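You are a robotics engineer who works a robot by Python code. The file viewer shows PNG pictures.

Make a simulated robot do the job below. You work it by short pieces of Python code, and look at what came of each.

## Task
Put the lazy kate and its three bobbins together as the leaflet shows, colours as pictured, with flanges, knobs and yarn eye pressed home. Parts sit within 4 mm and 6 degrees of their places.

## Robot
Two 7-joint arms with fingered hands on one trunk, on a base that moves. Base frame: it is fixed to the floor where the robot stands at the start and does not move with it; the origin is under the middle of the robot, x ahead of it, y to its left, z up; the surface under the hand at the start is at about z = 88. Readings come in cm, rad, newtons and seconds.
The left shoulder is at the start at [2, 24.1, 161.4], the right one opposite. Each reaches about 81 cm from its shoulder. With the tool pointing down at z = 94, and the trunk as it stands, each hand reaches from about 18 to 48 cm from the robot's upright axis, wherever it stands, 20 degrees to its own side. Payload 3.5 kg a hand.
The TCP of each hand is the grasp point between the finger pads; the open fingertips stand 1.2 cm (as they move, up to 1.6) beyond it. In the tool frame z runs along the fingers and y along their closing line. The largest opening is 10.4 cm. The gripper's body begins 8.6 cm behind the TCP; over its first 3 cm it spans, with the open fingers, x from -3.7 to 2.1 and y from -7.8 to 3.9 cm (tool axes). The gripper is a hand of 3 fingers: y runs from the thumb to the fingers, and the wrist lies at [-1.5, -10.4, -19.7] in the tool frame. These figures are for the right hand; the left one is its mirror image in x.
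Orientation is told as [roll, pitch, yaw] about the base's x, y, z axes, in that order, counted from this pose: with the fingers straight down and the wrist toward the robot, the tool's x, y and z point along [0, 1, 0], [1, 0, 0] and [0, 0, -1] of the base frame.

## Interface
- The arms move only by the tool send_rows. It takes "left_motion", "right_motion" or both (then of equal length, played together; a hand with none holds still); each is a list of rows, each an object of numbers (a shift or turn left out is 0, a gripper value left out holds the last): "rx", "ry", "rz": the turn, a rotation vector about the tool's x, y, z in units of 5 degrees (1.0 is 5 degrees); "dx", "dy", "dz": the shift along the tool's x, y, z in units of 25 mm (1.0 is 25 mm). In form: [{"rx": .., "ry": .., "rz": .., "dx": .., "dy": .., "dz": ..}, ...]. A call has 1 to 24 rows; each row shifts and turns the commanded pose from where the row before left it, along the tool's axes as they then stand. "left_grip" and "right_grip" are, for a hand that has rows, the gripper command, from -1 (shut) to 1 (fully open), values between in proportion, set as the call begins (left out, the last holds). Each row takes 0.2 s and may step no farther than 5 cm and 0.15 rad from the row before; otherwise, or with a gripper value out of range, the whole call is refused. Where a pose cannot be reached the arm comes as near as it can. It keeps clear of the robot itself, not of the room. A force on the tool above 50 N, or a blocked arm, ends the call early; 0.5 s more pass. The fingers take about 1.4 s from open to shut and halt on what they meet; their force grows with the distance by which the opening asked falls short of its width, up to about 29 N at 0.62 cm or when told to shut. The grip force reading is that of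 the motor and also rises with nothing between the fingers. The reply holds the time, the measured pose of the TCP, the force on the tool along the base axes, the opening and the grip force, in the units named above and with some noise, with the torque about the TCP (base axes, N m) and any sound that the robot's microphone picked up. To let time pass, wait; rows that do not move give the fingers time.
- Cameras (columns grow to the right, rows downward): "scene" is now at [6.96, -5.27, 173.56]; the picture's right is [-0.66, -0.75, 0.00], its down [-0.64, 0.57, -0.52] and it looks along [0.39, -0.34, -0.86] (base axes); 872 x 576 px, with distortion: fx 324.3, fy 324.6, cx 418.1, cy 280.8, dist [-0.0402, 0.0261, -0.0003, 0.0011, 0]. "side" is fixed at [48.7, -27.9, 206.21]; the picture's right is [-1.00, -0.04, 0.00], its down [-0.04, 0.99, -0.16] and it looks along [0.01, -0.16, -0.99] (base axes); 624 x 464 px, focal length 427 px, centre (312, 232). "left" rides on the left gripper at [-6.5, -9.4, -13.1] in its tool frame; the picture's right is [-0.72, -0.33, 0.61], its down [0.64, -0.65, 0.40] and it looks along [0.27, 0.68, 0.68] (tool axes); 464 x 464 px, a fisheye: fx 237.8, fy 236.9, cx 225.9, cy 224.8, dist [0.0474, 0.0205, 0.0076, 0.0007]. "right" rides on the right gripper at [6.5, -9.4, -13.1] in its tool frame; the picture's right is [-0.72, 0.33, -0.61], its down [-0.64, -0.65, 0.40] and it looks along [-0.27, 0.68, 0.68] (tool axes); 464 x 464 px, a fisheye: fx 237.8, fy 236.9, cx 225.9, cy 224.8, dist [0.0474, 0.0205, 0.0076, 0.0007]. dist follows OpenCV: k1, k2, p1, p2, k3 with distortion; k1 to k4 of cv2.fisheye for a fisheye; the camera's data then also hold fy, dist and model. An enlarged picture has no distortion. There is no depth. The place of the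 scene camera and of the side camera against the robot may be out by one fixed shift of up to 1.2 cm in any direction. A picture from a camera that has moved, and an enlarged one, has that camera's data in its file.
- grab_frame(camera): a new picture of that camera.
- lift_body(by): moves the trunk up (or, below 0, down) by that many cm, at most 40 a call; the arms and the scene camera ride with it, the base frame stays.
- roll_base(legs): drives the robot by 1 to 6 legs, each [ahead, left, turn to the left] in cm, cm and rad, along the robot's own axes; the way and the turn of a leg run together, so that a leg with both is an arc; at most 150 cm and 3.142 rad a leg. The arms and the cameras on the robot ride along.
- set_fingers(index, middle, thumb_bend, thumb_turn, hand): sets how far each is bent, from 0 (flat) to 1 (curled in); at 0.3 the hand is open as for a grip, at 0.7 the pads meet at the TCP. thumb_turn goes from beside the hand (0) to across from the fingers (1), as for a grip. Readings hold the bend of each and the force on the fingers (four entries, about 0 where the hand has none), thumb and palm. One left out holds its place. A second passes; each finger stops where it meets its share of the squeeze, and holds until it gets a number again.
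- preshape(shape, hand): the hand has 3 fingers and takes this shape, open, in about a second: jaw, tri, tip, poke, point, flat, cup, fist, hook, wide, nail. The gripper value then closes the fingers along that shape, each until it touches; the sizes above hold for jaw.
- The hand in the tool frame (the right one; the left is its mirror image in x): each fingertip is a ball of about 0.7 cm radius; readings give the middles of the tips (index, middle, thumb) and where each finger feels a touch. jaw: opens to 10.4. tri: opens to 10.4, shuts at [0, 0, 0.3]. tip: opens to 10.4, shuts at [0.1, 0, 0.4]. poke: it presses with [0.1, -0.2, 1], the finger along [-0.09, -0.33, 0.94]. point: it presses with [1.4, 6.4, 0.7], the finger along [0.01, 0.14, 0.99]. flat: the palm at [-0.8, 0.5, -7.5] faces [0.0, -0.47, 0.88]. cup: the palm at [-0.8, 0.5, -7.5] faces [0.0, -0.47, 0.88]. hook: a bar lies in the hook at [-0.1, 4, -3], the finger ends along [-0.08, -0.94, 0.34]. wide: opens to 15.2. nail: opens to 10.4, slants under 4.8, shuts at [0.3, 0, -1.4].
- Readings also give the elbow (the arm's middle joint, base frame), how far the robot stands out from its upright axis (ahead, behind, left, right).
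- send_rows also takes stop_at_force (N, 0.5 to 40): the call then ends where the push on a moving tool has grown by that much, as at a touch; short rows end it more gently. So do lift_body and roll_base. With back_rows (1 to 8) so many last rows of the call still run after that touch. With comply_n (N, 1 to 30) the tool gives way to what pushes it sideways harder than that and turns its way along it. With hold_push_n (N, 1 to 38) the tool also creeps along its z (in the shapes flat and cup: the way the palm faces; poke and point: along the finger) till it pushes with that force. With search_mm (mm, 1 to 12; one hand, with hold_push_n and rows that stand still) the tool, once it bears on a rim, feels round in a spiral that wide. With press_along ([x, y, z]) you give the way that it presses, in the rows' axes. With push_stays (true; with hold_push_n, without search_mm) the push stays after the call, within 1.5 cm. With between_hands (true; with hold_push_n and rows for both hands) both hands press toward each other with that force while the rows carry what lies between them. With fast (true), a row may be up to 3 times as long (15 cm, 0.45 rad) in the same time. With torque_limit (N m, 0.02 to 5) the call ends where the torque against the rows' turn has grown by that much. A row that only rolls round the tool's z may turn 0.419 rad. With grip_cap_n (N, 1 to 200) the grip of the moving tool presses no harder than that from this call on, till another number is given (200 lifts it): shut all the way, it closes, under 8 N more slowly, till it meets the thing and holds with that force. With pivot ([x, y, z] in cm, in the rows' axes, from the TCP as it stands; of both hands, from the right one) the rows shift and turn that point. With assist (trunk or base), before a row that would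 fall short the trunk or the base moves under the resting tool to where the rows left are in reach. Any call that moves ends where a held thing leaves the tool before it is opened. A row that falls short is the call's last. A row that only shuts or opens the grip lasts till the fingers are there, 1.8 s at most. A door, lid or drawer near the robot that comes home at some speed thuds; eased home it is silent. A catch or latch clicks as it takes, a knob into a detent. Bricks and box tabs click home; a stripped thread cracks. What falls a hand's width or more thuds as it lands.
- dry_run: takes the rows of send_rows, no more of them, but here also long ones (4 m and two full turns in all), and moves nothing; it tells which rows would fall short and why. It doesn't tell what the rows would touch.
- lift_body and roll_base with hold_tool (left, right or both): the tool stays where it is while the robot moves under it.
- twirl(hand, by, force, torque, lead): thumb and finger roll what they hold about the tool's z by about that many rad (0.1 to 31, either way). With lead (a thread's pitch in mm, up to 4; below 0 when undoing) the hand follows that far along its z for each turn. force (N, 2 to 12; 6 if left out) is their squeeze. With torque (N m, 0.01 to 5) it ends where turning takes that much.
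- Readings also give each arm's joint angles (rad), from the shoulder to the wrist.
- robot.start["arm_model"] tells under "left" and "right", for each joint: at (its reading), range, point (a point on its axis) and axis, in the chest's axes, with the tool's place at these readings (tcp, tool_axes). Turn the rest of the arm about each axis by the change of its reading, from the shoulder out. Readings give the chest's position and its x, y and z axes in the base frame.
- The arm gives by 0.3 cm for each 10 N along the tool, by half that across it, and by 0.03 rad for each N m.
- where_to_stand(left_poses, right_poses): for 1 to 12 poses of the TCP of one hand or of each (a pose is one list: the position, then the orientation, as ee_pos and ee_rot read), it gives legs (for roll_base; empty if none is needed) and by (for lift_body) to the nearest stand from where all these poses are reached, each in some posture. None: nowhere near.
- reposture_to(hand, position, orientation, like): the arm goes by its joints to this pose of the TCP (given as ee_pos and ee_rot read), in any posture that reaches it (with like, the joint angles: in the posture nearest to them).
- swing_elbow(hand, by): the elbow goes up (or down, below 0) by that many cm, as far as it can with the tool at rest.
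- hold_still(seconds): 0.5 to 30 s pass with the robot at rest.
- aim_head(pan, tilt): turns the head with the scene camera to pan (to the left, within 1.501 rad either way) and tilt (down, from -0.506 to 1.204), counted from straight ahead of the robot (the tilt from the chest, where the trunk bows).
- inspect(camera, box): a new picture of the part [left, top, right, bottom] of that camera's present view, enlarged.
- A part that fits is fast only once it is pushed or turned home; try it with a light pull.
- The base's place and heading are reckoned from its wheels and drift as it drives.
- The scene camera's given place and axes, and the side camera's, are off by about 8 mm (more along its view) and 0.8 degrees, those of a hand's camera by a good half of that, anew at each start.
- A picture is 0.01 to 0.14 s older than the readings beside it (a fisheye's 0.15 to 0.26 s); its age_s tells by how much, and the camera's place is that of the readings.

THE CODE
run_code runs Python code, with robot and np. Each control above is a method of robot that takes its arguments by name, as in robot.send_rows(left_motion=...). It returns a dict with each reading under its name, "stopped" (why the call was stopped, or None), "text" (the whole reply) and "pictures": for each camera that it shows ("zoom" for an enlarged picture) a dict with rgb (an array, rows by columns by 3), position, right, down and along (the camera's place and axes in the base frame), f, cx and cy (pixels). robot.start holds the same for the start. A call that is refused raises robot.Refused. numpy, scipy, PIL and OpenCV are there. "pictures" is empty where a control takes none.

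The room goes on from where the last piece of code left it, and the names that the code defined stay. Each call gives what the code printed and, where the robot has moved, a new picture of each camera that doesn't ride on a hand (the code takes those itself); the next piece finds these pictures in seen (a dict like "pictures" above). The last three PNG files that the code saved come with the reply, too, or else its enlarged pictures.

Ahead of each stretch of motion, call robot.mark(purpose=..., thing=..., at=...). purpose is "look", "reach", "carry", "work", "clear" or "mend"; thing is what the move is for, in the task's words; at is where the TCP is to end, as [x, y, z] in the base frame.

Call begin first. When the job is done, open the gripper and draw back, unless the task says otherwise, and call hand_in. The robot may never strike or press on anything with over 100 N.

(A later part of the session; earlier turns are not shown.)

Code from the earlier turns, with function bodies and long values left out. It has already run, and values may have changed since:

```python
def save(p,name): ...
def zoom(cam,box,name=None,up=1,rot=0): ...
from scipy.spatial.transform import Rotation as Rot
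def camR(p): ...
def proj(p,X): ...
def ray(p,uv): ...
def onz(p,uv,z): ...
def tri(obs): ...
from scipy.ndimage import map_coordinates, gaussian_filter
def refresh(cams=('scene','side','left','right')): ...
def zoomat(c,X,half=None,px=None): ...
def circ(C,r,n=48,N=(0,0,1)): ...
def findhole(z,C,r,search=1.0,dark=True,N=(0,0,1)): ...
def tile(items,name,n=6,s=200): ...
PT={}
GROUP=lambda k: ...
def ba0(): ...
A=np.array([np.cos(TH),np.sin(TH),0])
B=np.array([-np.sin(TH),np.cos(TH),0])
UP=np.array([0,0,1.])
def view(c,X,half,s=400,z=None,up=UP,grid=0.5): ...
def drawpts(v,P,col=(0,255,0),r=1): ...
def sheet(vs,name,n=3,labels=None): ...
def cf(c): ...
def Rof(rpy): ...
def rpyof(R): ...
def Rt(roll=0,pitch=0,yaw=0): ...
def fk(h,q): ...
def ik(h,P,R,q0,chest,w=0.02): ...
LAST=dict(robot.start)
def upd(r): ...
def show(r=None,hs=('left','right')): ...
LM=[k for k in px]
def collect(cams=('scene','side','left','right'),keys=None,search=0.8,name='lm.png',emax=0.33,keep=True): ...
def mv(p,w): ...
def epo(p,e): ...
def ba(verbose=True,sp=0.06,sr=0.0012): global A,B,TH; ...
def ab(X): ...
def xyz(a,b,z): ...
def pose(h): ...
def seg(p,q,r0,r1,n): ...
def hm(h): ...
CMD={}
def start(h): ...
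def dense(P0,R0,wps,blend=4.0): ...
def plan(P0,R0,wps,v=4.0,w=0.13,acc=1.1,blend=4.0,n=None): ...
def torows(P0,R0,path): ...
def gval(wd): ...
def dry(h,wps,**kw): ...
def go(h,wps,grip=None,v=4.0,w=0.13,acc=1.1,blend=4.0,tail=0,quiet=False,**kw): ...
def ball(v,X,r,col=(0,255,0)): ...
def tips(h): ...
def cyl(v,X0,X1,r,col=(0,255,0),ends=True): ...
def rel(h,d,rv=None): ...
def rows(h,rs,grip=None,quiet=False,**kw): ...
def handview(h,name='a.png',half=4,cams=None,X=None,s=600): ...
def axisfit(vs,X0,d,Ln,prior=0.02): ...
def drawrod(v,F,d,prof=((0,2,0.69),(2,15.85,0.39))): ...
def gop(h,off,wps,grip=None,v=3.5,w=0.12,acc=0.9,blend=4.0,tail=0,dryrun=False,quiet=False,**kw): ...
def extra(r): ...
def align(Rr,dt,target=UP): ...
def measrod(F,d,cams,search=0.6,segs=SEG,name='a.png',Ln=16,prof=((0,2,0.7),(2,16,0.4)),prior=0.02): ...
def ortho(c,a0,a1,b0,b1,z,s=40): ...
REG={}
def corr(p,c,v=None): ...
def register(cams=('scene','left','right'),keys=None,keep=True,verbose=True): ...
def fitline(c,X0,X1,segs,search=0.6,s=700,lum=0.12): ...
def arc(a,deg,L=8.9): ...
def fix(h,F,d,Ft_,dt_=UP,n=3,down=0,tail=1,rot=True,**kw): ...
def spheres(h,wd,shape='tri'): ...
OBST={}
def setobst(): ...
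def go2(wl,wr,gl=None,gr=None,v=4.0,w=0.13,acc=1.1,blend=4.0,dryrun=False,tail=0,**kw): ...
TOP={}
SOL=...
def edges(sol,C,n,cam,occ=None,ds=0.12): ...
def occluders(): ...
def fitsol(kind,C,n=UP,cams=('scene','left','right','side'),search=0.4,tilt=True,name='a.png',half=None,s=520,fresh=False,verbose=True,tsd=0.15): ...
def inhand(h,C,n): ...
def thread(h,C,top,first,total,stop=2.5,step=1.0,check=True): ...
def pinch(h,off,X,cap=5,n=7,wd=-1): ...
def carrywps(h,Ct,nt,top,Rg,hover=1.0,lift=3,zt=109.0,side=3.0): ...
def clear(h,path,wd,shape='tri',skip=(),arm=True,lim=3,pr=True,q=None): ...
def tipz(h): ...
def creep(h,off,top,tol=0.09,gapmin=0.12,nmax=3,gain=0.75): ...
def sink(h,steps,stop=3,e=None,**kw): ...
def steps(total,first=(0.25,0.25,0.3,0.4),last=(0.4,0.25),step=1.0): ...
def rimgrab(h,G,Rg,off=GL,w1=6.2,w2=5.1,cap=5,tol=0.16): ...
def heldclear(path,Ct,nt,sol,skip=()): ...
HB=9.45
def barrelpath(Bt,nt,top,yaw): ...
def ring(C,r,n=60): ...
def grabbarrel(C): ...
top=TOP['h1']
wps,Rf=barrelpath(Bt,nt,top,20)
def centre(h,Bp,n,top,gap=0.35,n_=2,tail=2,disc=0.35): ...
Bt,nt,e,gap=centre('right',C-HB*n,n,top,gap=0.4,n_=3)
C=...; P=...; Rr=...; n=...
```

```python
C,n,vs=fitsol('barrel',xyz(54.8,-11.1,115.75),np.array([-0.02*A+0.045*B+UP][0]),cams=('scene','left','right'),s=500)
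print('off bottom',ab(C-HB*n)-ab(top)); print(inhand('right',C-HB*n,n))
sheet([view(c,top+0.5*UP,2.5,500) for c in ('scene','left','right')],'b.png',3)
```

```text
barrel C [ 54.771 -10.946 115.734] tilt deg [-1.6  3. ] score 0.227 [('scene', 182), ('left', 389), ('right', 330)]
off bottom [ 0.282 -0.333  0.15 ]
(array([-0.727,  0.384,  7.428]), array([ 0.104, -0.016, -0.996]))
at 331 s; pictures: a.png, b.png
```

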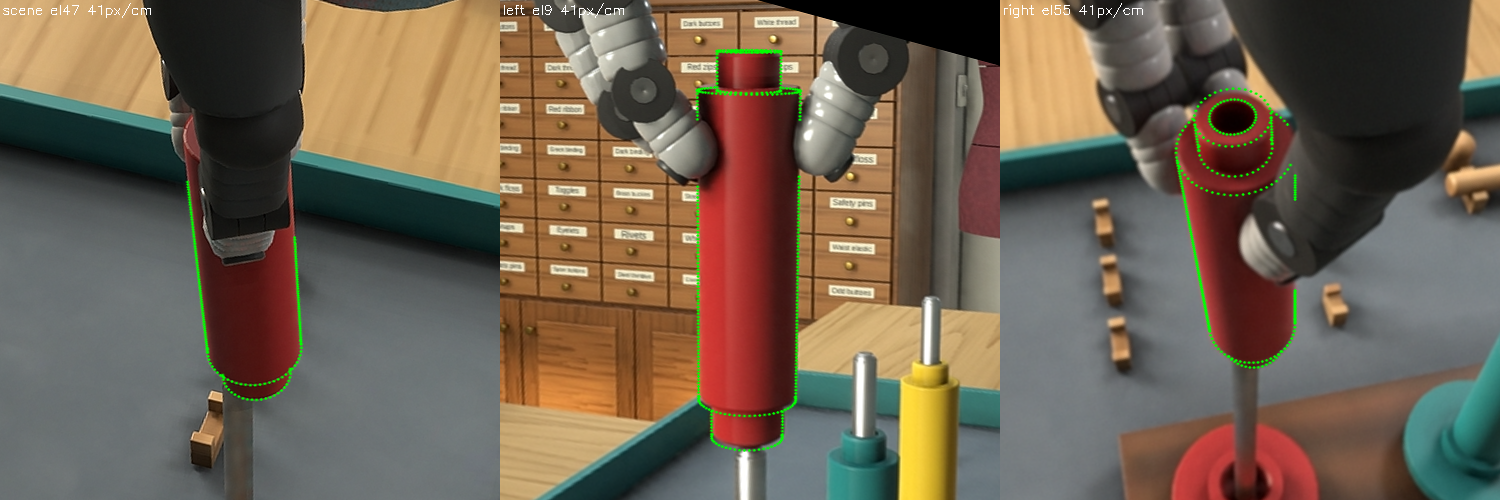

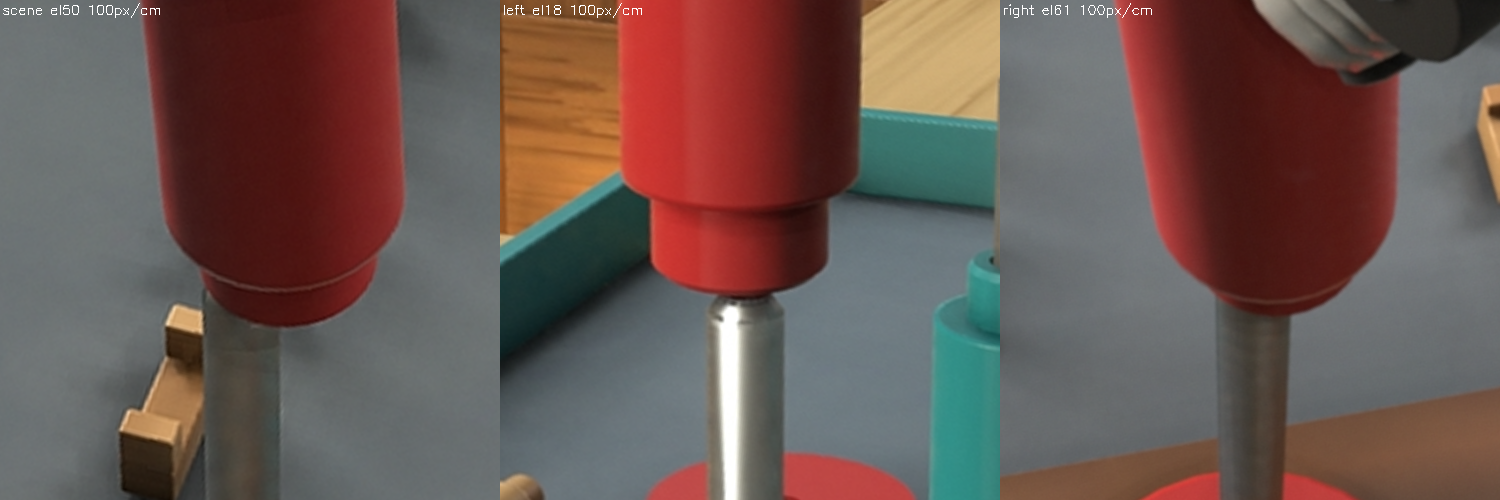

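```python
SOL['rod']={'st':[(-2.4,-0.3,0.4)],'hole':0.0,'skip':[(-2.4,0.4),(-0.3,0.4)]}
def rodtop(hk,cams,name=None,L=2.4):
    """sideways place of a rod's top from its outline"""
    rowsA=[];rowsb=[]; T=TOP[hk]
    for c in cams:
        v=view(c,T-(0.5+L/2)*UP,2.0,400)
        if v is None: continue
        lg=np.log(v['rgb'].astype(float)+30); g=np.linalg.norm(np.gradient(gaussian_filter(lg,(2,1.2,0)),axis=1),axis=2)
        u0=proj(v,T-0.9*UP)[0]; u1=proj(v,T-L*UP)[0]; pr=np.median(g[int(u0[1]):int(u1[1])],axis=0); x=np.arange(len(pr)); w=0.39*v['scale']
        cs=u0[0]+np.arange(-0.3,0.3,0.005)*v['scale']; sc_=np.sqrt(np.interp(cs-w,x,pr))+np.sqrt(np.interp(cs+w,x,pr)); d=(cs[sc_.argmax()]-u0[0])/v['scale']
        rowsA.append([v['right']@A,v['right']@B]); rowsb.append(d)
    M=np.vstack([rowsA,0.15*np.eye(2)]); s=np.linalg.lstsq(M,np.r_[rowsb,0,0],rcond=None)[0]
    print('rod',hk,'shift',s.round(3),dict(zip(cams,np.round(rowsb,3)))); return T+s[0]*A+s[1]*B
T=rodtop('h1',('scene','left','right'))
Bp=C-HB*n; d=(T-Bp); d[2]=0; print(d@np.c_[A,B])
rows('right',[rel('right',0.5*d+0.2*UP),rel('right',0.5*d),{},{}])
register(('scene','left','right'))
C,n,vs=fitsol('barrel',C+d+0.2*UP,n,cams=('scene','left','right'),s=500)
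T=rodtop('h1',('scene','left','right'))
print('off bottom',ab(C-HB*n)-ab(T))
sheet([view(c,top+0.5*UP,2.5,500) for c in ('scene','left','right')],'b.png',3)
```

```text
rod h1 shift [0.002 0.036] {'scene': np.float64(-0.085), 'left': np.float64(-0.045), 'right': np.float64(0.025)}
[-0.28   0.368]
t 331.4 stopped: None
  right pos [ 54.442 -10.875 114.066] rpy [ 2.6  0.5 20.1] F [0.0, -0.2, -0.1] w 2.09 gf 7.6 q [1.946, 0.038, -1.78, 1.778, 1.189, -1.189, 1.548] elb [ 46. -44. 140.]
   tips [[0.8, 1.59, 0.33], [-0.92, 1.68, 0.29], [0.05, -1.44, 0.15]] ff [3.3, 2.3, 0.0, 0.0, 4.7, 0.1] tq [0.01, 0.01, 0.0]
reg ['scene:4 e0.005 s0.02', 'left:1 e0.001 s0.09', 'right:2 e0.003 s0.10']
barrel C [ 54.525 -10.603 116.085] tilt deg [-1.5  3.1] score 0.225 [('scene', 183), ('left', 389), ('right', 337)]
rod h1 shift [0.011 0.03 ] {'scene': np.float64(-0.015), 'left': np.float64(-0.015), 'right': np.float64(-0.045)}
off bottom [ 0.009 -0.024  0.501]
at 331 s; pictures: scene, side, a.png, b.png
```

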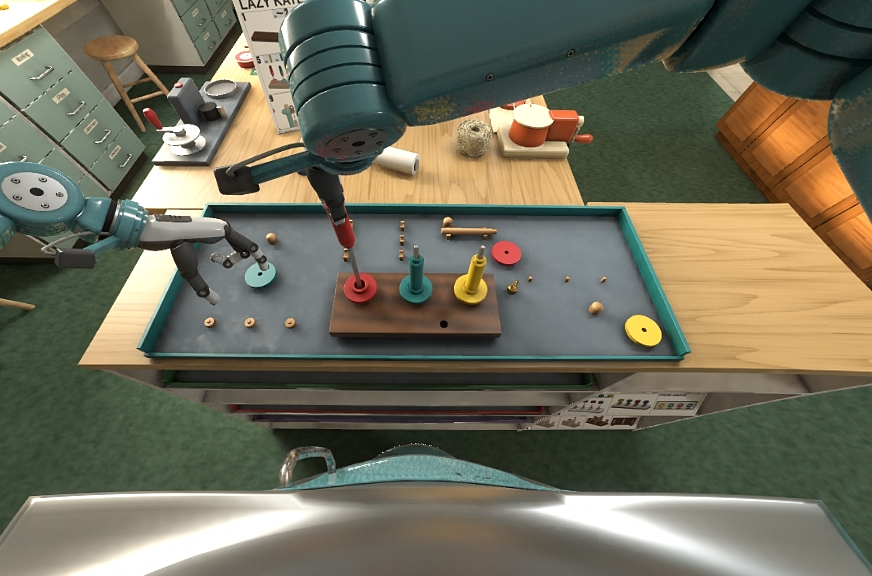

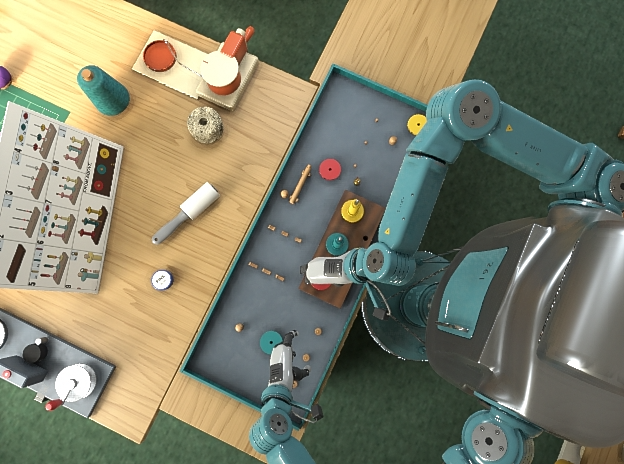

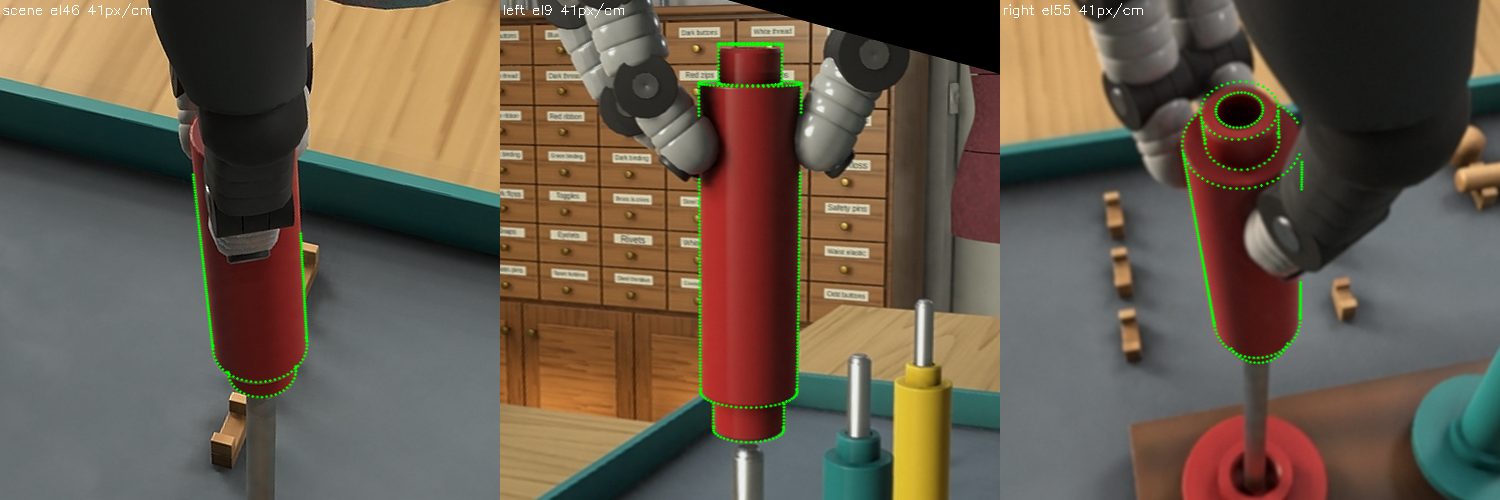

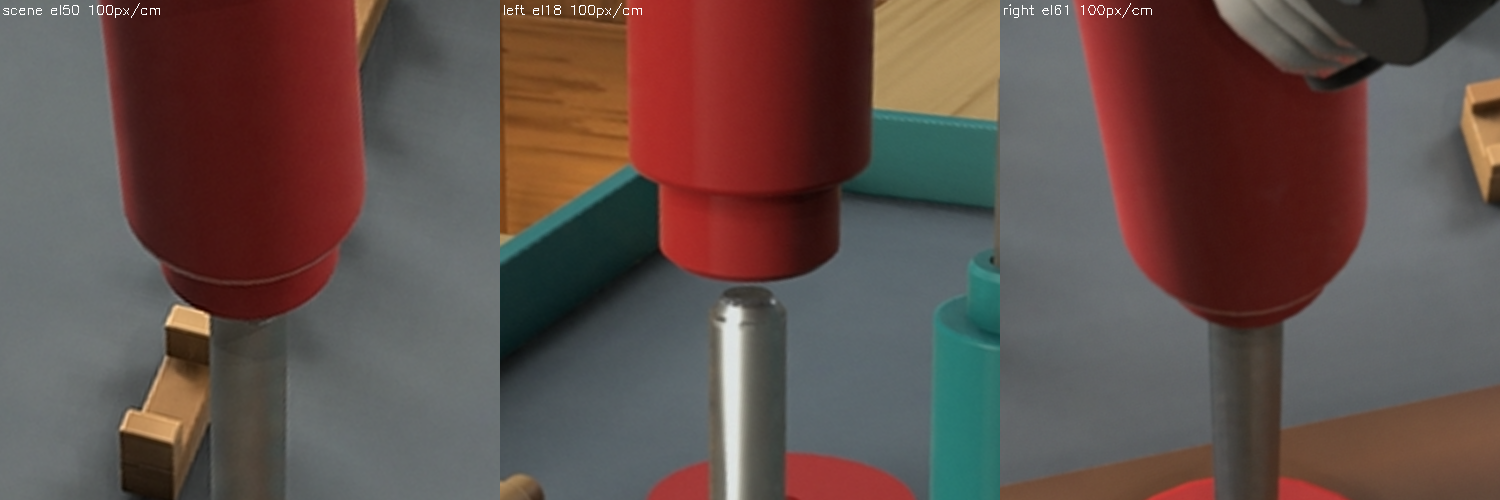

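```python
back=-(n-UP*(n@UP))*7.2
st=steps(0.5+11.08+1.5-3.4,first=(),last=(0.5,0.4,0.3,0.3,0.3,0.3))
rs=[rel('right',-x*UP) for x in (0.25,0.3,0.35,0.4)]+[rel('right',-0.7*UP+back/3)]*3+[rel('right',-x*UP) for x in st]
r=rows('right',rs,stop_at_force=4)
register(('scene','left','right'))
P,Rr=pose('right')
C,n,vs=fitsol('barrel',xyz(54.77,-11.1,ab(P)[2]+2.0),cams=('scene','left','right'),s=500)
```

```text
>> stopped in row 21 (right hand): the force on the tool changed by as much as was asked; the commanded pose now lies on the row's line, as far along as the tool got
t 338.0 stopped: stopped in row 21 (right hand): the force on the tool changed by as much as was asked; the commanded pose now lies on the row's line, as far along as the tool got
  right pos [ 54.515 -11.072 101.546] rpy [ 2.6  0.5 20.1] F [-0.3, -0.1, 0.3] w 1.88 gf 7.7 q [1.709, -0.012, -1.974, 1.731, 0.88, -1.093, 1.702] elb [ 47. -42. 133.]
   tips [[0.83, 1.67, 0.2], [-0.91, 1.67, 0.41], [0.01, -1.45, 0.33]] ff [3.1, 3.5, 0.1, 0.0, 5.5, 0.1] tq [-0.02, -0.02, -0.03]
reg ['scene:4 e0.006 s0.03', 'left:1 e0.001 s0.09', 'right:3 e0.004 s0.12']
barrel C [ 54.694 -10.933 103.538] tilt deg [-0.3  0.8] score 0.164 [('scene', 108), ('left', 378), ('right', 333)]
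at 338 s; pictures: scene, side, a.png
```

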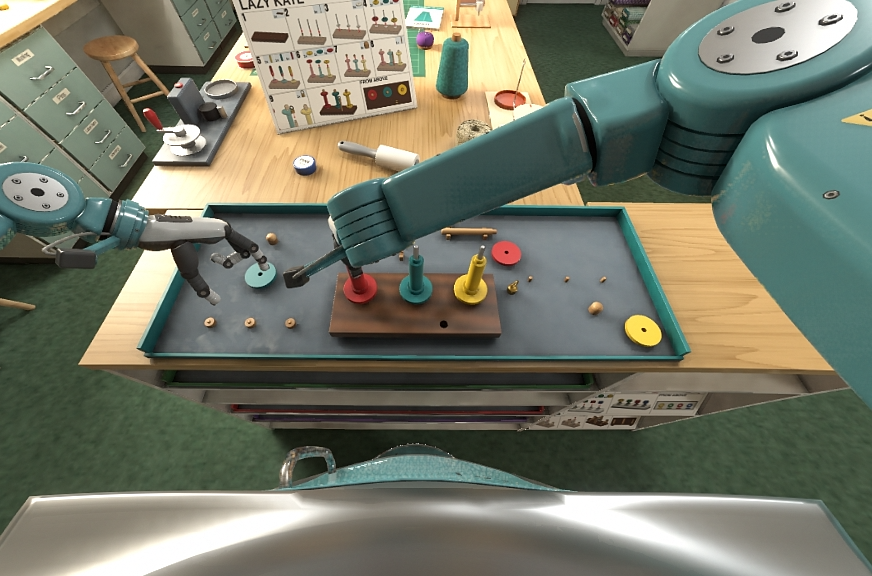

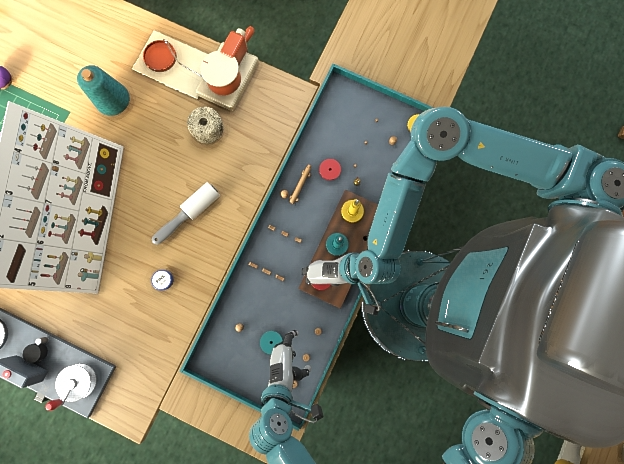

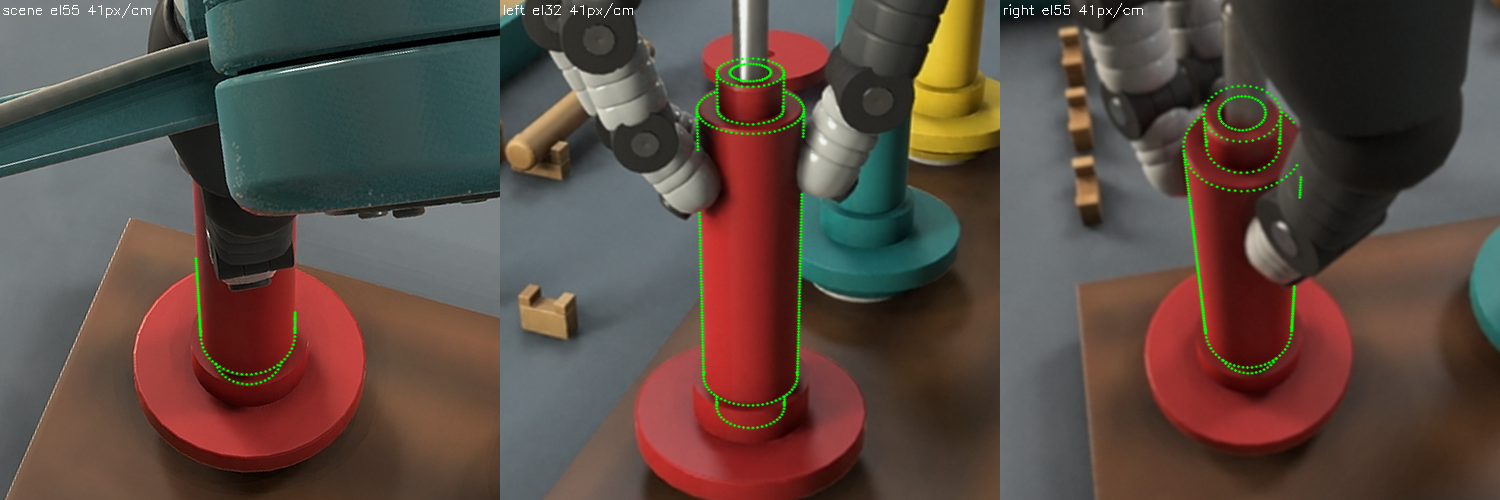

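```python
OBST['B1']=(54.75,-11.08,95,102.6,1.2); OBST['B1t']=(54.75,-11.08,95,103.5,0.75)
GU=np.array([0,-0.03,0.34]); q0=np.array([1.7,0.9,-2.1,2.0,0.6,-1.0,1.6])
for k,yaws in (('rU',(-60,-45,-30,45,60,75)),('yU',(-10,0,10,20,30))):
    G=xyz(*ab(PT[k])[:2],90.52)
    for yaw in yaws:
        Rg=Rt(0,0,yaw); print(k,yaw,end=' ')
        clear('right',[(G+x*UP-Rg@GU,Rg) for x in (6,3,1,0)],7.0,'tri',skip=(k,'floor'),q=q0)
```

```text
rU -60 clearance {'rod3': (0.63, 3, 0), 'B3t': (1.95, 3, 1), 'B3': (2.26, 3, 1), 'board': (2.56, 3, 32)} ik 0.0 [1.41, 0.31, -1.95, 1.34, 0.92, -1.5, 2.3]
rU -45 clearance {'rod3': (0.15, 3, 0), 'board': (1.42, 3, 32), 'B3t': (1.73, 3, 1), 'B3': (2.07, 3, 1)} ik 0.0 [1.43, 0.39, -1.99, 1.48, 0.81, -1.38, 2.16]
rU -30 clearance {'board': (0.91, 3, 32), 'rod3': (1.21, 3, 0), 'post': (1.98, 3, 14), 'B3': (2.42, 3, 10), 'B3t': (2.49, 3, 10), 'eye': (2.76, 3, 33)} ik 0.0 [1.45, 0.47, -2.02, 1.57, 0.7, -1.24, 2.0]
rU 45 clearance {'post': (-0.03, 3, 24)} ik 0.0 [1.39, 0.72, -1.9, 1.45, 1.42, -0.42, 0.01]
rU 60 clearance {'post': (0.72, 3, 24)} ik 0.0 [1.17, 0.71, -1.52, 1.31, 1.68, -0.68, -0.65]
rU 75 clearance {'post': (1.88, 3, 24)} ik 0.0 [1.1, 0.62, -1.33, 1.14, 1.79, -0.93, -1.06]
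yU -10 clearance {'front': (-0.07, 3, 30), 'rwall': (1.03, 3, 24)} ik 0.0 [1.49, 1.5, -2.23, 2.1, 0.21, -0.7, 1.58]
yU 0 clearance {'front': (-0.09, 3, 30), 'rwall': (1.97, 3, 24)} ik 0.0 [1.47, 1.53, -2.2, 2.06, 0.27, -0.54, 1.36]
yU 10 clearance {'front': (-0.07, 3, 30), 'rwall': (1.79, 3, 32)} ik 0.0 [1.46, 1.55, -2.17, 2.01, 0.43, -0.38, 1.06]
yU 20 clearance {'front': (-0.01, 3, 30), 'rwall': (0.85, 3, 32), 'k3': (2.79, 3, 16)} ik 0.0 [1.47, 1.55, -2.17, 1.95, 0.82, -0.26, 0.53]
yU 30 clearance {'rwall': (-0.01, 3, 32), 'front': (0.17, 3, 30), 'k3': (2.02, 3, 16)} ik 0.0 [1.59, 1.53, -2.27, 1.88, 1.51, -0.23, -0.27]
at 338 s; pictures: none, as the robot has not moved
```

```python
G=xyz(*ab(PT['rU'])[:2],90.52); Rg=Rt(0,0,-22)
P,Rr=pose('right'); G0=P+Rr@GU
wps=[(xyz(*ab(G0)[:2],109.8),Rr,3),(xyz(63,-28,109.5),Rt(0,0,-5),7),(G+11*UP+0.7*A,Rg,5),(G+1.5*UP,Rg,0)]
path=gop('right',GU,wps,dryrun=True,acc=0.7); res=clear('right',path+[(G-Rg@GU,Rg)],7.0,'tri'); print([ab(p[0]).round(1).tolist() for p in path])
```

```text
20 rows every row is in reach
clearance {'rU': (0.47, 20, 30), 'floor': (0.56, 20, 30), 'B3t': (0.88, 20, 10), 'rod3': (0.89, 20, 10), 'B3': (0.99, 20, 10), 'board': (1.2, 20, 32), 'post': (1.37, 20, 14), 'eye': (2.1, 20, 32), 'B1': (2.15, 1, 22), 'rod1': (2.27, 0, 9), 'B1t': (2.6, 1, 22), 'rod2': (2.74, 7, 30)} ik 0.0 [1.54, 0.48, -2.15, 1.61, 0.7, -1.1, 1.98]
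[[54.5, -11.1, 101.9], [54.5, -11.1, 103.0], [54.5, -11.1, 104.7], [54.5, -11.1, 107.1], [55.0, -12.1, 109.7], [56.5, -15.0, 110.1], [58.0, -18.0, 110.0], [59.5, -20.9, 110.0], [60.9, -23.9, 109.8], [62.2, -26.8, 109.2], [63.3, -29.8, 108.2], [64.2, -32.6, 106.8], [64.9, -35.3, 105.0], [65.6, -37.8, 103.0], [65.9, -39.5, 100.2], [65.8, -40.0, 97.4], [65.7, -40.0, 95.1], [65.5, -40.0, 93.5], [65.5, -40.0, 92.6], [65.4, -40.0, 92.4]]
at 338 s; pictures: scene, side
```

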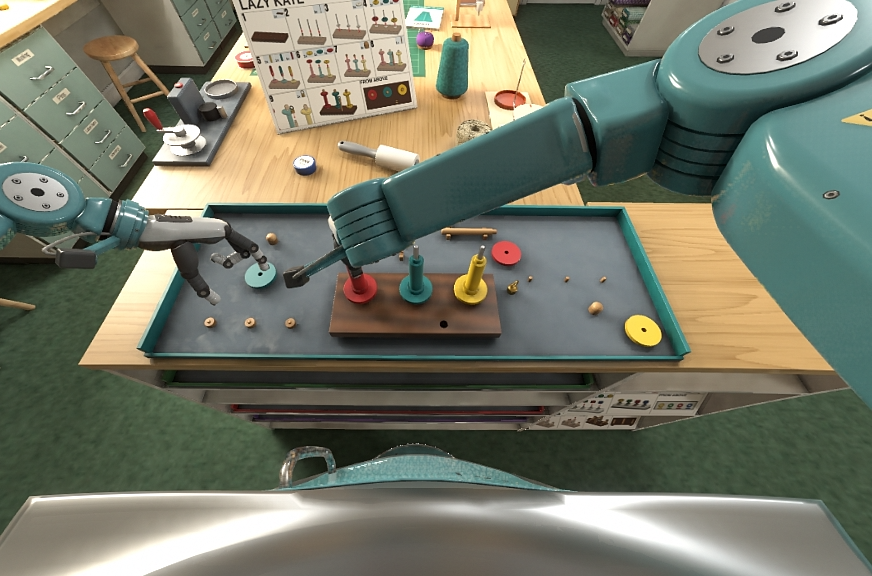

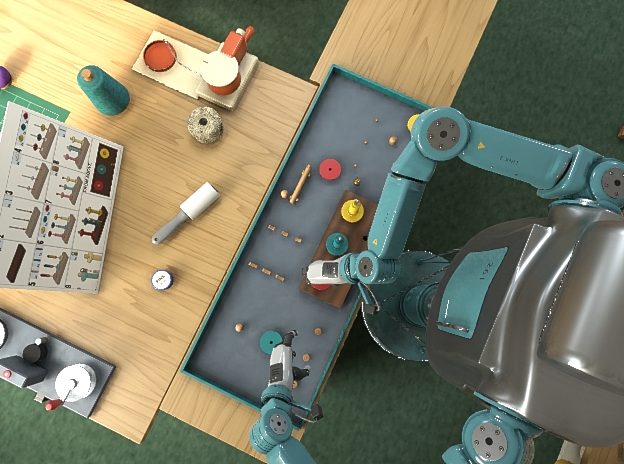

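```python
Rg=Rt(0,0,-27)
wps=[(xyz(*ab(G0)[:2],109.8),Rr,3),(xyz(63,-28,110),Rt(0,0,-10),7),(G+12*UP+1.0*A,Rg,5),(G+1.5*UP,Rg,0)]
path=gop('right',GU,wps,dryrun=True,acc=0.6); res=clear('right',path+[(G-Rg@GU,Rg)],7.0,'tri')
assert min(v[0] for k,v in res.items() if k not in('rU','floor'))>0.9
robot.mark(purpose='clear',thing='red barrel',at=list(pose('right')[0]+8*UP))
rows('right',[{},{}],grip=gval(7.1),quiet=True)
robot.mark(purpose='reach',thing='red upper flange',at=list(G))
gop('right',GU,wps,acc=0.6,tail=2)
register(('scene','left','right')); LM.remove('rU')
C,n,vs=fitsol('upper',PT['rU'],cams=('scene','right','side','left'),s=480,half=6,tilt=False)
REG.pop('right',None)
Ch,nh,vs=fitsol('upper',PT['rU'],cams=('right',),s=520,tilt=False,name=None)
handview('right','b.png',half=14,cams=['left','side'],X=xyz(57,-33,104))
```

```text
21 rows every row is in reach
clearance {'rU': (0.47, 21, 30), 'floor': (0.56, 21, 30), 'board': (0.98, 21, 32), 'rod3': (1.56, 21, 0), 'post': (1.75, 21, 14), 'B3': (1.86, 21, 10), 'B3t': (1.88, 21, 10), 'B1': (2.15, 1, 22), 'rod1': (2.26, 0, 9), 'eye': (2.51, 21, 33), 'B1t': (2.6, 1, 22)} ik 0.0 [1.54, 0.45, -2.15, 1.59, 0.74, -1.14, 2.04]
23 rows; miss [-0.143 -0.093 -0.334] [-0.06  0.25 -0.03]
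t 344.6 stopped: None
  right pos [ 65.304 -40.084  92.026] rpy [ -0.2   0.1 -27. ] F [0.2, 0.3, -0.3] w 6.85 gf 0.0 q [1.573, 0.468, -2.147, 1.628, 0.761, -1.168, 2.03] elb [ 45. -57. 128.]
   tips [[0.89, 4.3, 0.45], [-0.92, 4.36, 0.41], [-0.02, -4.24, 0.33]] ff [0.0, 0.0, 0.0, 0.1, 0.1, 0.0] touch None
reg ['scene:3 e0.001 s0.01', 'left:1 e0.001 s0.09', 'right:2 e0.003 s0.16']
upper C [ 65.418 -39.965  90.807] tilt deg [0. 0.] score 0.206 [('scene', 149), ('right', 232), ('side', 187), ('left', 246)]
upper C [ 65.391 -39.817  90.872] tilt deg [0. 0.] score 0.233 [('right', 236)]
at 345 s; pictures: scene, side, a.png, b.png
```

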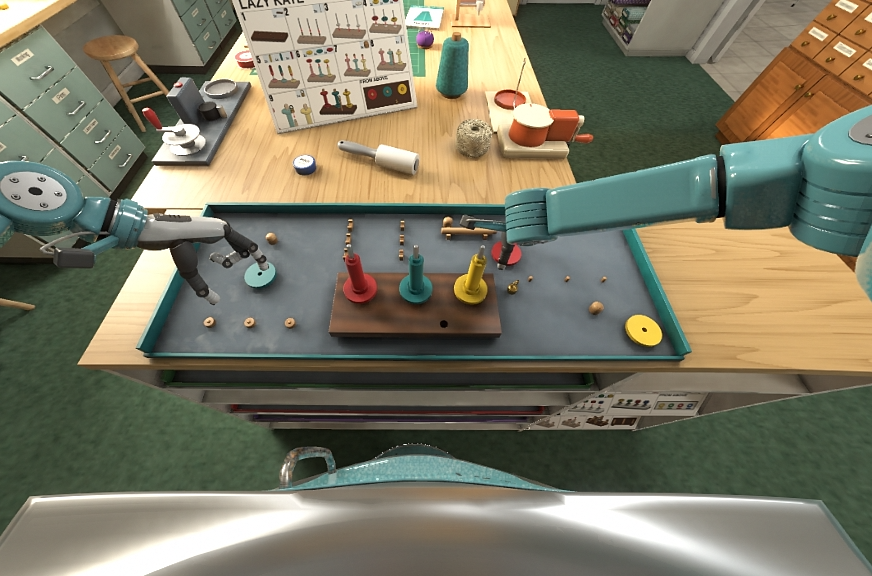

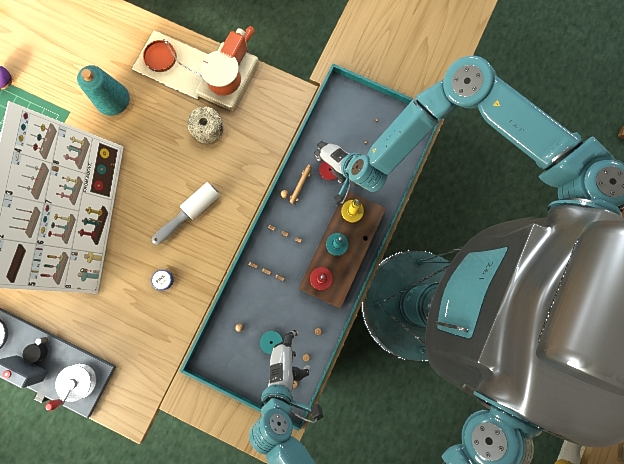

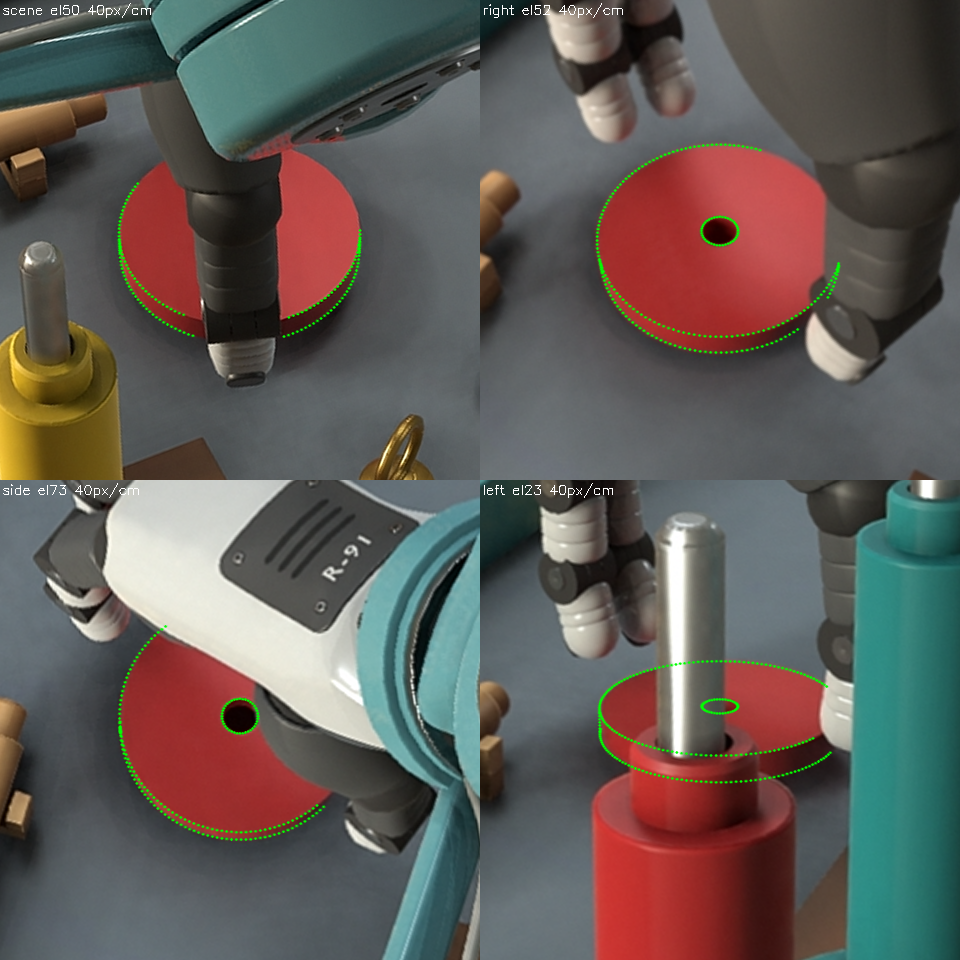

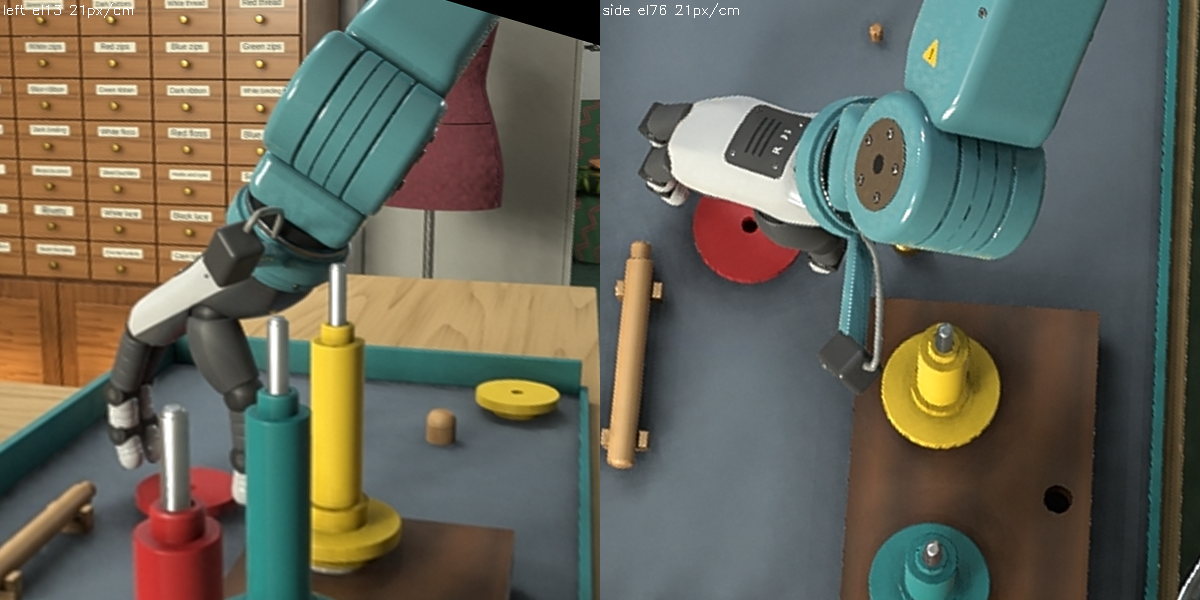

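```python
def start(h):
    P,Rr=pose(h)
    if h in CMD:
        Pc,Rc=CMD[h]
        if np.linalg.norm(P-Pc)<0.6 and Rot.from_matrix(Rc.T@Rr).magnitude()<0.02: return Pc,Rc
    return P,Rr
def miss(h):
    return pose(h)[0]-start(h)[0]
def rows(h,rs,grip=None,quiet=False,**kw):
    a={h+'_motion':rs}
    if grip is not None: a[h+'_grip']=grip
    r=upd(robot.send_rows(**a,**kw)); extra(r)
    if h in CMD and not r['stopped'] and not any(k in kw for k in('hold_push_n','comply_n','search_mm','pivot')):
        P,Rr=CMD[h]
        for o in rs:
            P=P+Rr@(2.5*np.array([o.get('dx',0),o.get('dy',0),o.get('dz',0)])); Rr=Rr@Rot.from_rotvec(np.radians(5)*np.array([o.get('rx',0),o.get('ry',0),o.get('rz',0)])).as_matrix()
        CMD[h]=(P,Rr)
    else: CMD.pop(h,None)
    if not quiet: show(hs=(h,)); print('   tips',LAST[h+'_fingertips'],'ff',LAST[h+'_finger forces'],'tq',LAST[h+'_ft_torque'])
    return r
def tipz(h):
    t=tips(h); f=(t[0]+t[1])/2 if LAST[h+'_shape']=='tri' else t[0]
    return ab((f+t[2])/2)
def rimgrab(h,G,Rg,off,w1=6.2,w2=5.0,cap=5,tol=0.16):
    gop(h,off,[(G-0.6*miss(h),Rg,0)],tail=2,quiet=True,acc=0.5,stop_at_force=2.5)
    dz=ab(G)[2]-tipz(h)[2]; print('tips',tipz(h),'want',ab(G))
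    if abs(dz)>tol:
        rows(h,[rel(h,0.65*dz*UP),{},{}],grip=gval(w1),grip_cap_n=cap,quiet=True); dz=ab(G)[2]-tipz(h)[2]; print('tips',tipz(h))
        if abs(dz)>tol+0.04: return False
    rows(h,[{}]*5,grip=gval(w2),grip_cap_n=cap); print([ab(t) for t in tips(h)]); return True
G=xyz(65.40,-39.86,90.58)
ok=rimgrab('right',G,Rg,GU,cap=5.5)
register(('scene','left','right'))
C,n,vs=fitsol('upper',PT['rU'],cams=('scene','right','side'),s=480,half=4.6)
Ct,nt=inhand('right',C,n); print(Ct,nt)
```

```text
tips [ 65.591 -40.034  90.336] want [ 65.4  -39.86  90.58]
tips [ 65.416 -40.113  90.839]
reg ['scene:3 e0.002 s0.01', 'left:1 e0.001 s0.09']
upper C [ 65.442 -39.956  90.825] tilt deg [-1.2 -0.5] score 0.206 [('scene', 121), ('right', 201), ('side', 176)]
[ 0.141 -0.031  0.321] [-0.022 -0.016 -1.   ]
at 347 s; pictures: scene, side, a.png
```

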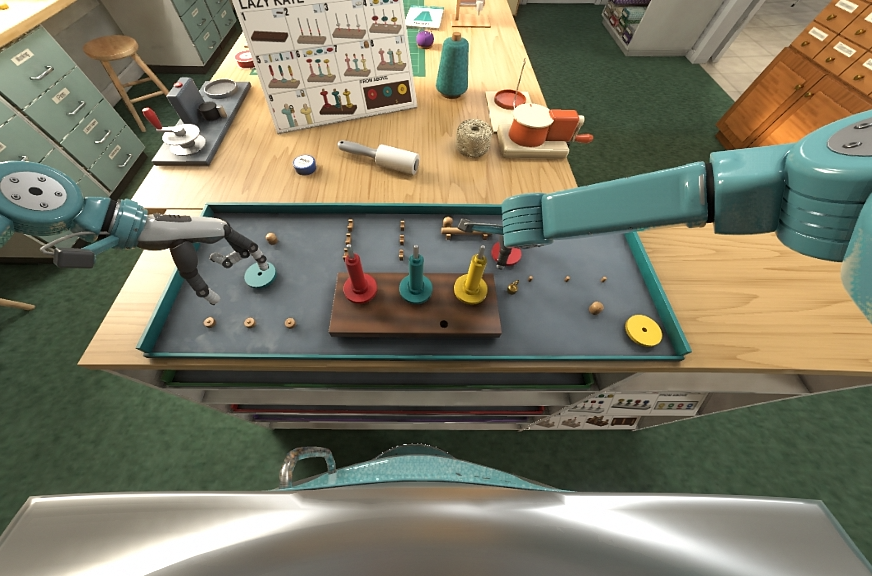

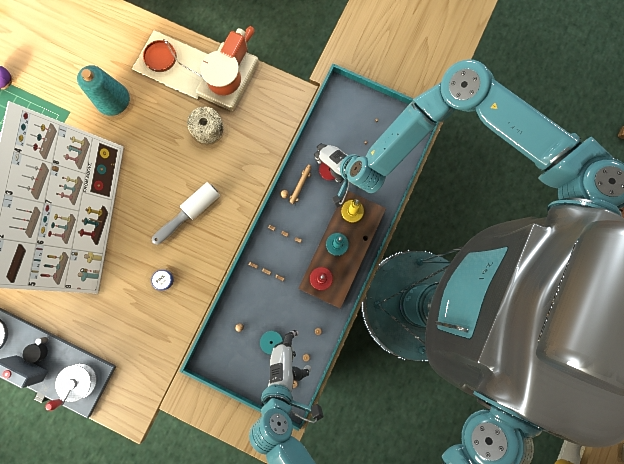

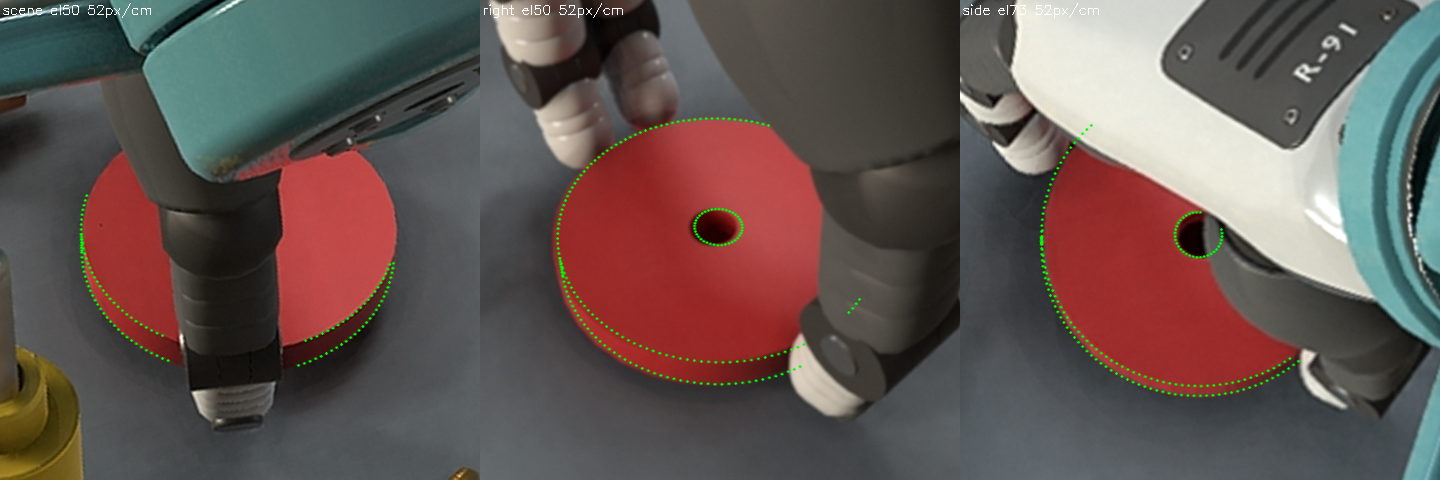

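```python
def trimz(h,z,tol=0.15,nmax=4,gain=0.55,grip=None,**kw):
    for i in range(nmax):
        dz=z-tipz(h)[2]
        if abs(dz)<=tol: return True
        rows(h,[rel(h,gain*dz*UP),{}],quiet=True,grip=grip,**kw); print('tips',tipz(h))
    return abs(z-tipz(h)[2])<=tol
if trimz('right',90.55):
    rows('right',[{}]*4,grip=gval(5.0),grip_cap_n=5.5); print([ab(t) for t in tips('right')])
refresh(('scene','left','right')); REG.pop('right',None)
C,n,vs=fitsol('upper',PT['rU'],cams=('right',),s=480,half=4.6)
Ct,nt=inhand('right',C,n); print(Ct,nt)
```

```text
tips [ 65.567 -40.027  90.464]
t 348.8 stopped: None
  right pos [ 65.594 -40.026  90.826] rpy [ -0.2   0.1 -27. ] F [-0.6, 0.4, 0.4] w 5.28 gf 5.1 q [1.541, 0.452, -2.143, 1.59, 0.745, -1.152, 2.032] elb [ 45. -57. 127.]
   tips [[0.92, 3.48, 0.44], [-0.88, 3.26, 0.43], [0.01, -3.5, 0.36]] ff [3.0, 2.2, 0.0, 0.0, 5.2, 0.0] tq [0.01, 0.0, -0.01]
[array([ 69.111, -40.789,  90.376]), array([ 68.097, -42.292,  90.393]), array([ 62.48 , -38.427,  90.473])]
upper C [ 65.374 -39.939  90.876] tilt deg [ 1.1 -0.4] score 0.242 [('right', 185)]
[-0.023 -0.235 -0.049] [-0.002  0.018 -1.   ]
at 349 s; pictures: scene, side, a.png
```

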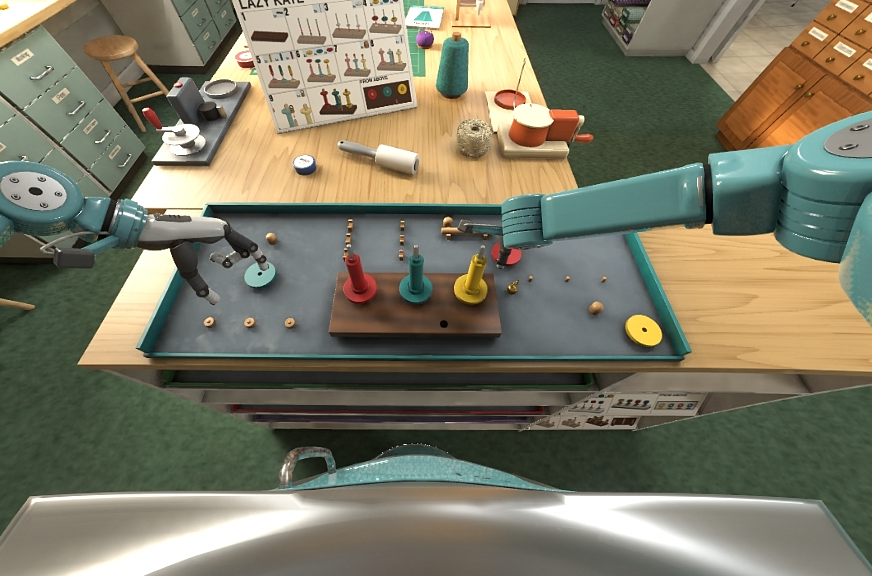

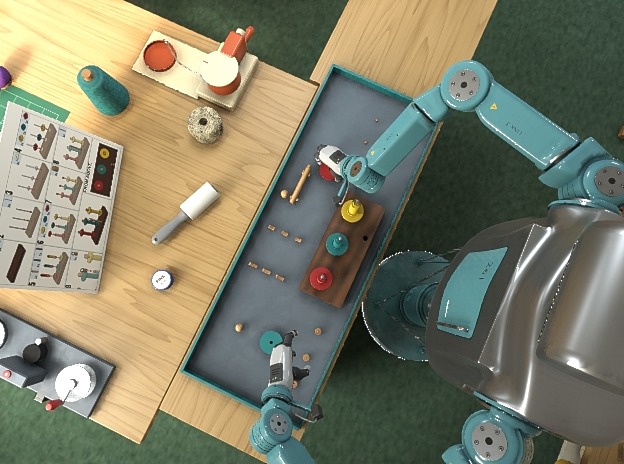

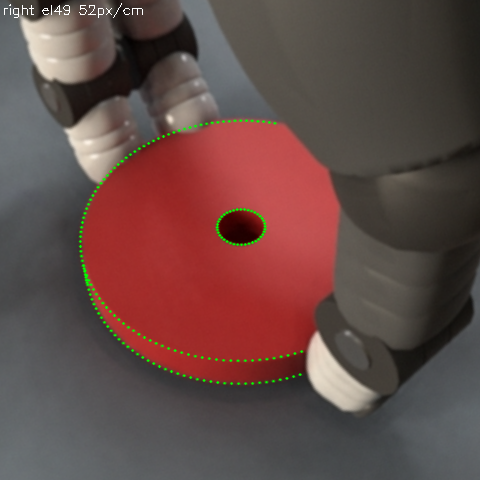

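```python
OBST.pop('rU'); HU=1.55; SOL['upper']['hid']=[(-1.55,-0.7,1.4)]
top=TOP['h1']; nt=np.array([0,0.005,-1.0]); Ct=np.array([0,-0.15,-0.05]); Rf=align(Rt(0,0,15),nt)
P,Rr=pose('right'); C0=P+Rr@Ct
wps=[(C0+12*UP+0.7*A,Rr,5),(xyz(62,-27,111.5),Rt(0,0,-8),7),(top+(HU+3)*UP+0.5*A-0.5*B,Rf,3),(top+(HU+0.6)*UP,Rf,0)]
path=gop('right',Ct,wps,dryrun=True,acc=0.7); res=clear('right',path,5.5,'tri'); heldclear(path,Ct,nt,SOL['upper'])
assert min(v[0] for k,v in res.items() if k not in('floor',))>0.9
robot.mark(purpose='carry',thing='red upper flange',at=list(xyz(54.8,-11.1,104.2)))
gop('right',Ct,wps,tail=3,acc=0.7)
register(('scene','left','right'))
P,Rr=pose('right')
C,n,vs=fitsol('upper',P+Rr@Ct,Rr@nt,cams=('scene','left','right','side'),s=500,half=4.5)
T=rodtop('h1',('scene','left','right'))
print('off bottom',ab(C-HU*n)-ab(T))
```

```text
18 rows every row is in reach
clearance {'floor': (1.24, 0, 30), 'post': (1.54, 0, 15), 'board': (1.73, 0, 32), 'rod3': (1.92, 0, 0), 'B3t': (2.28, 0, 10), 'B3': (2.37, 0, 10), 'rod1': (2.7, 17, 30)} ik 0.0 [1.84, -0.03, -1.87, 1.75, 1.05, -1.24, 1.69]
held {'rod1': (0.65, 17), 'floor': (0.83, 0), 'post': (2.12, 0)}
21 rows; miss [ 0.098 -0.195 -0.184] [ 0.05 -0.06  0.08]
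t 353.2 stopped: None
  right pos [ 54.991 -11.272 108.056] rpy [ 0.1 -0.3 15.1] F [-0.2, -0.2, 0.7] w 5.24 gf 5.5 q [1.841, -0.028, -1.871, 1.752, 1.04, -1.239, 1.693] elb [ 46. -42. 136.]
   tips [[0.92, 3.48, 0.44], [-0.88, 3.26, 0.43], [0.01, -3.5, 0.36]] ff [3.2, 1.6, 0.1, 0.0, 4.8, 0.1] touch [[0.55, 2.92, 0.39], [-0.77, 2.77, 0.43], [-0.05, -2.85, 0.33]]
reg ['scene:3 e0.001 s0.03', 'left:1 e0.001 s0.11', 'right:1 e0.000 s0.02']
upper C [ 54.805 -11.179 108.021] tilt deg [-0.4  1. ] score 0.254 [('scene', 115), ('left', 253), ('right', 187), ('side', 107)]
rod h1 shift [0.059 0.083] {'scene': np.float64(0.005), 'left': np.float64(-0.035), 'right': np.float64(-0.185)}
off bottom [ 0.009 -0.173  0.331]
at 353 s; pictures: scene, side, a.png
```

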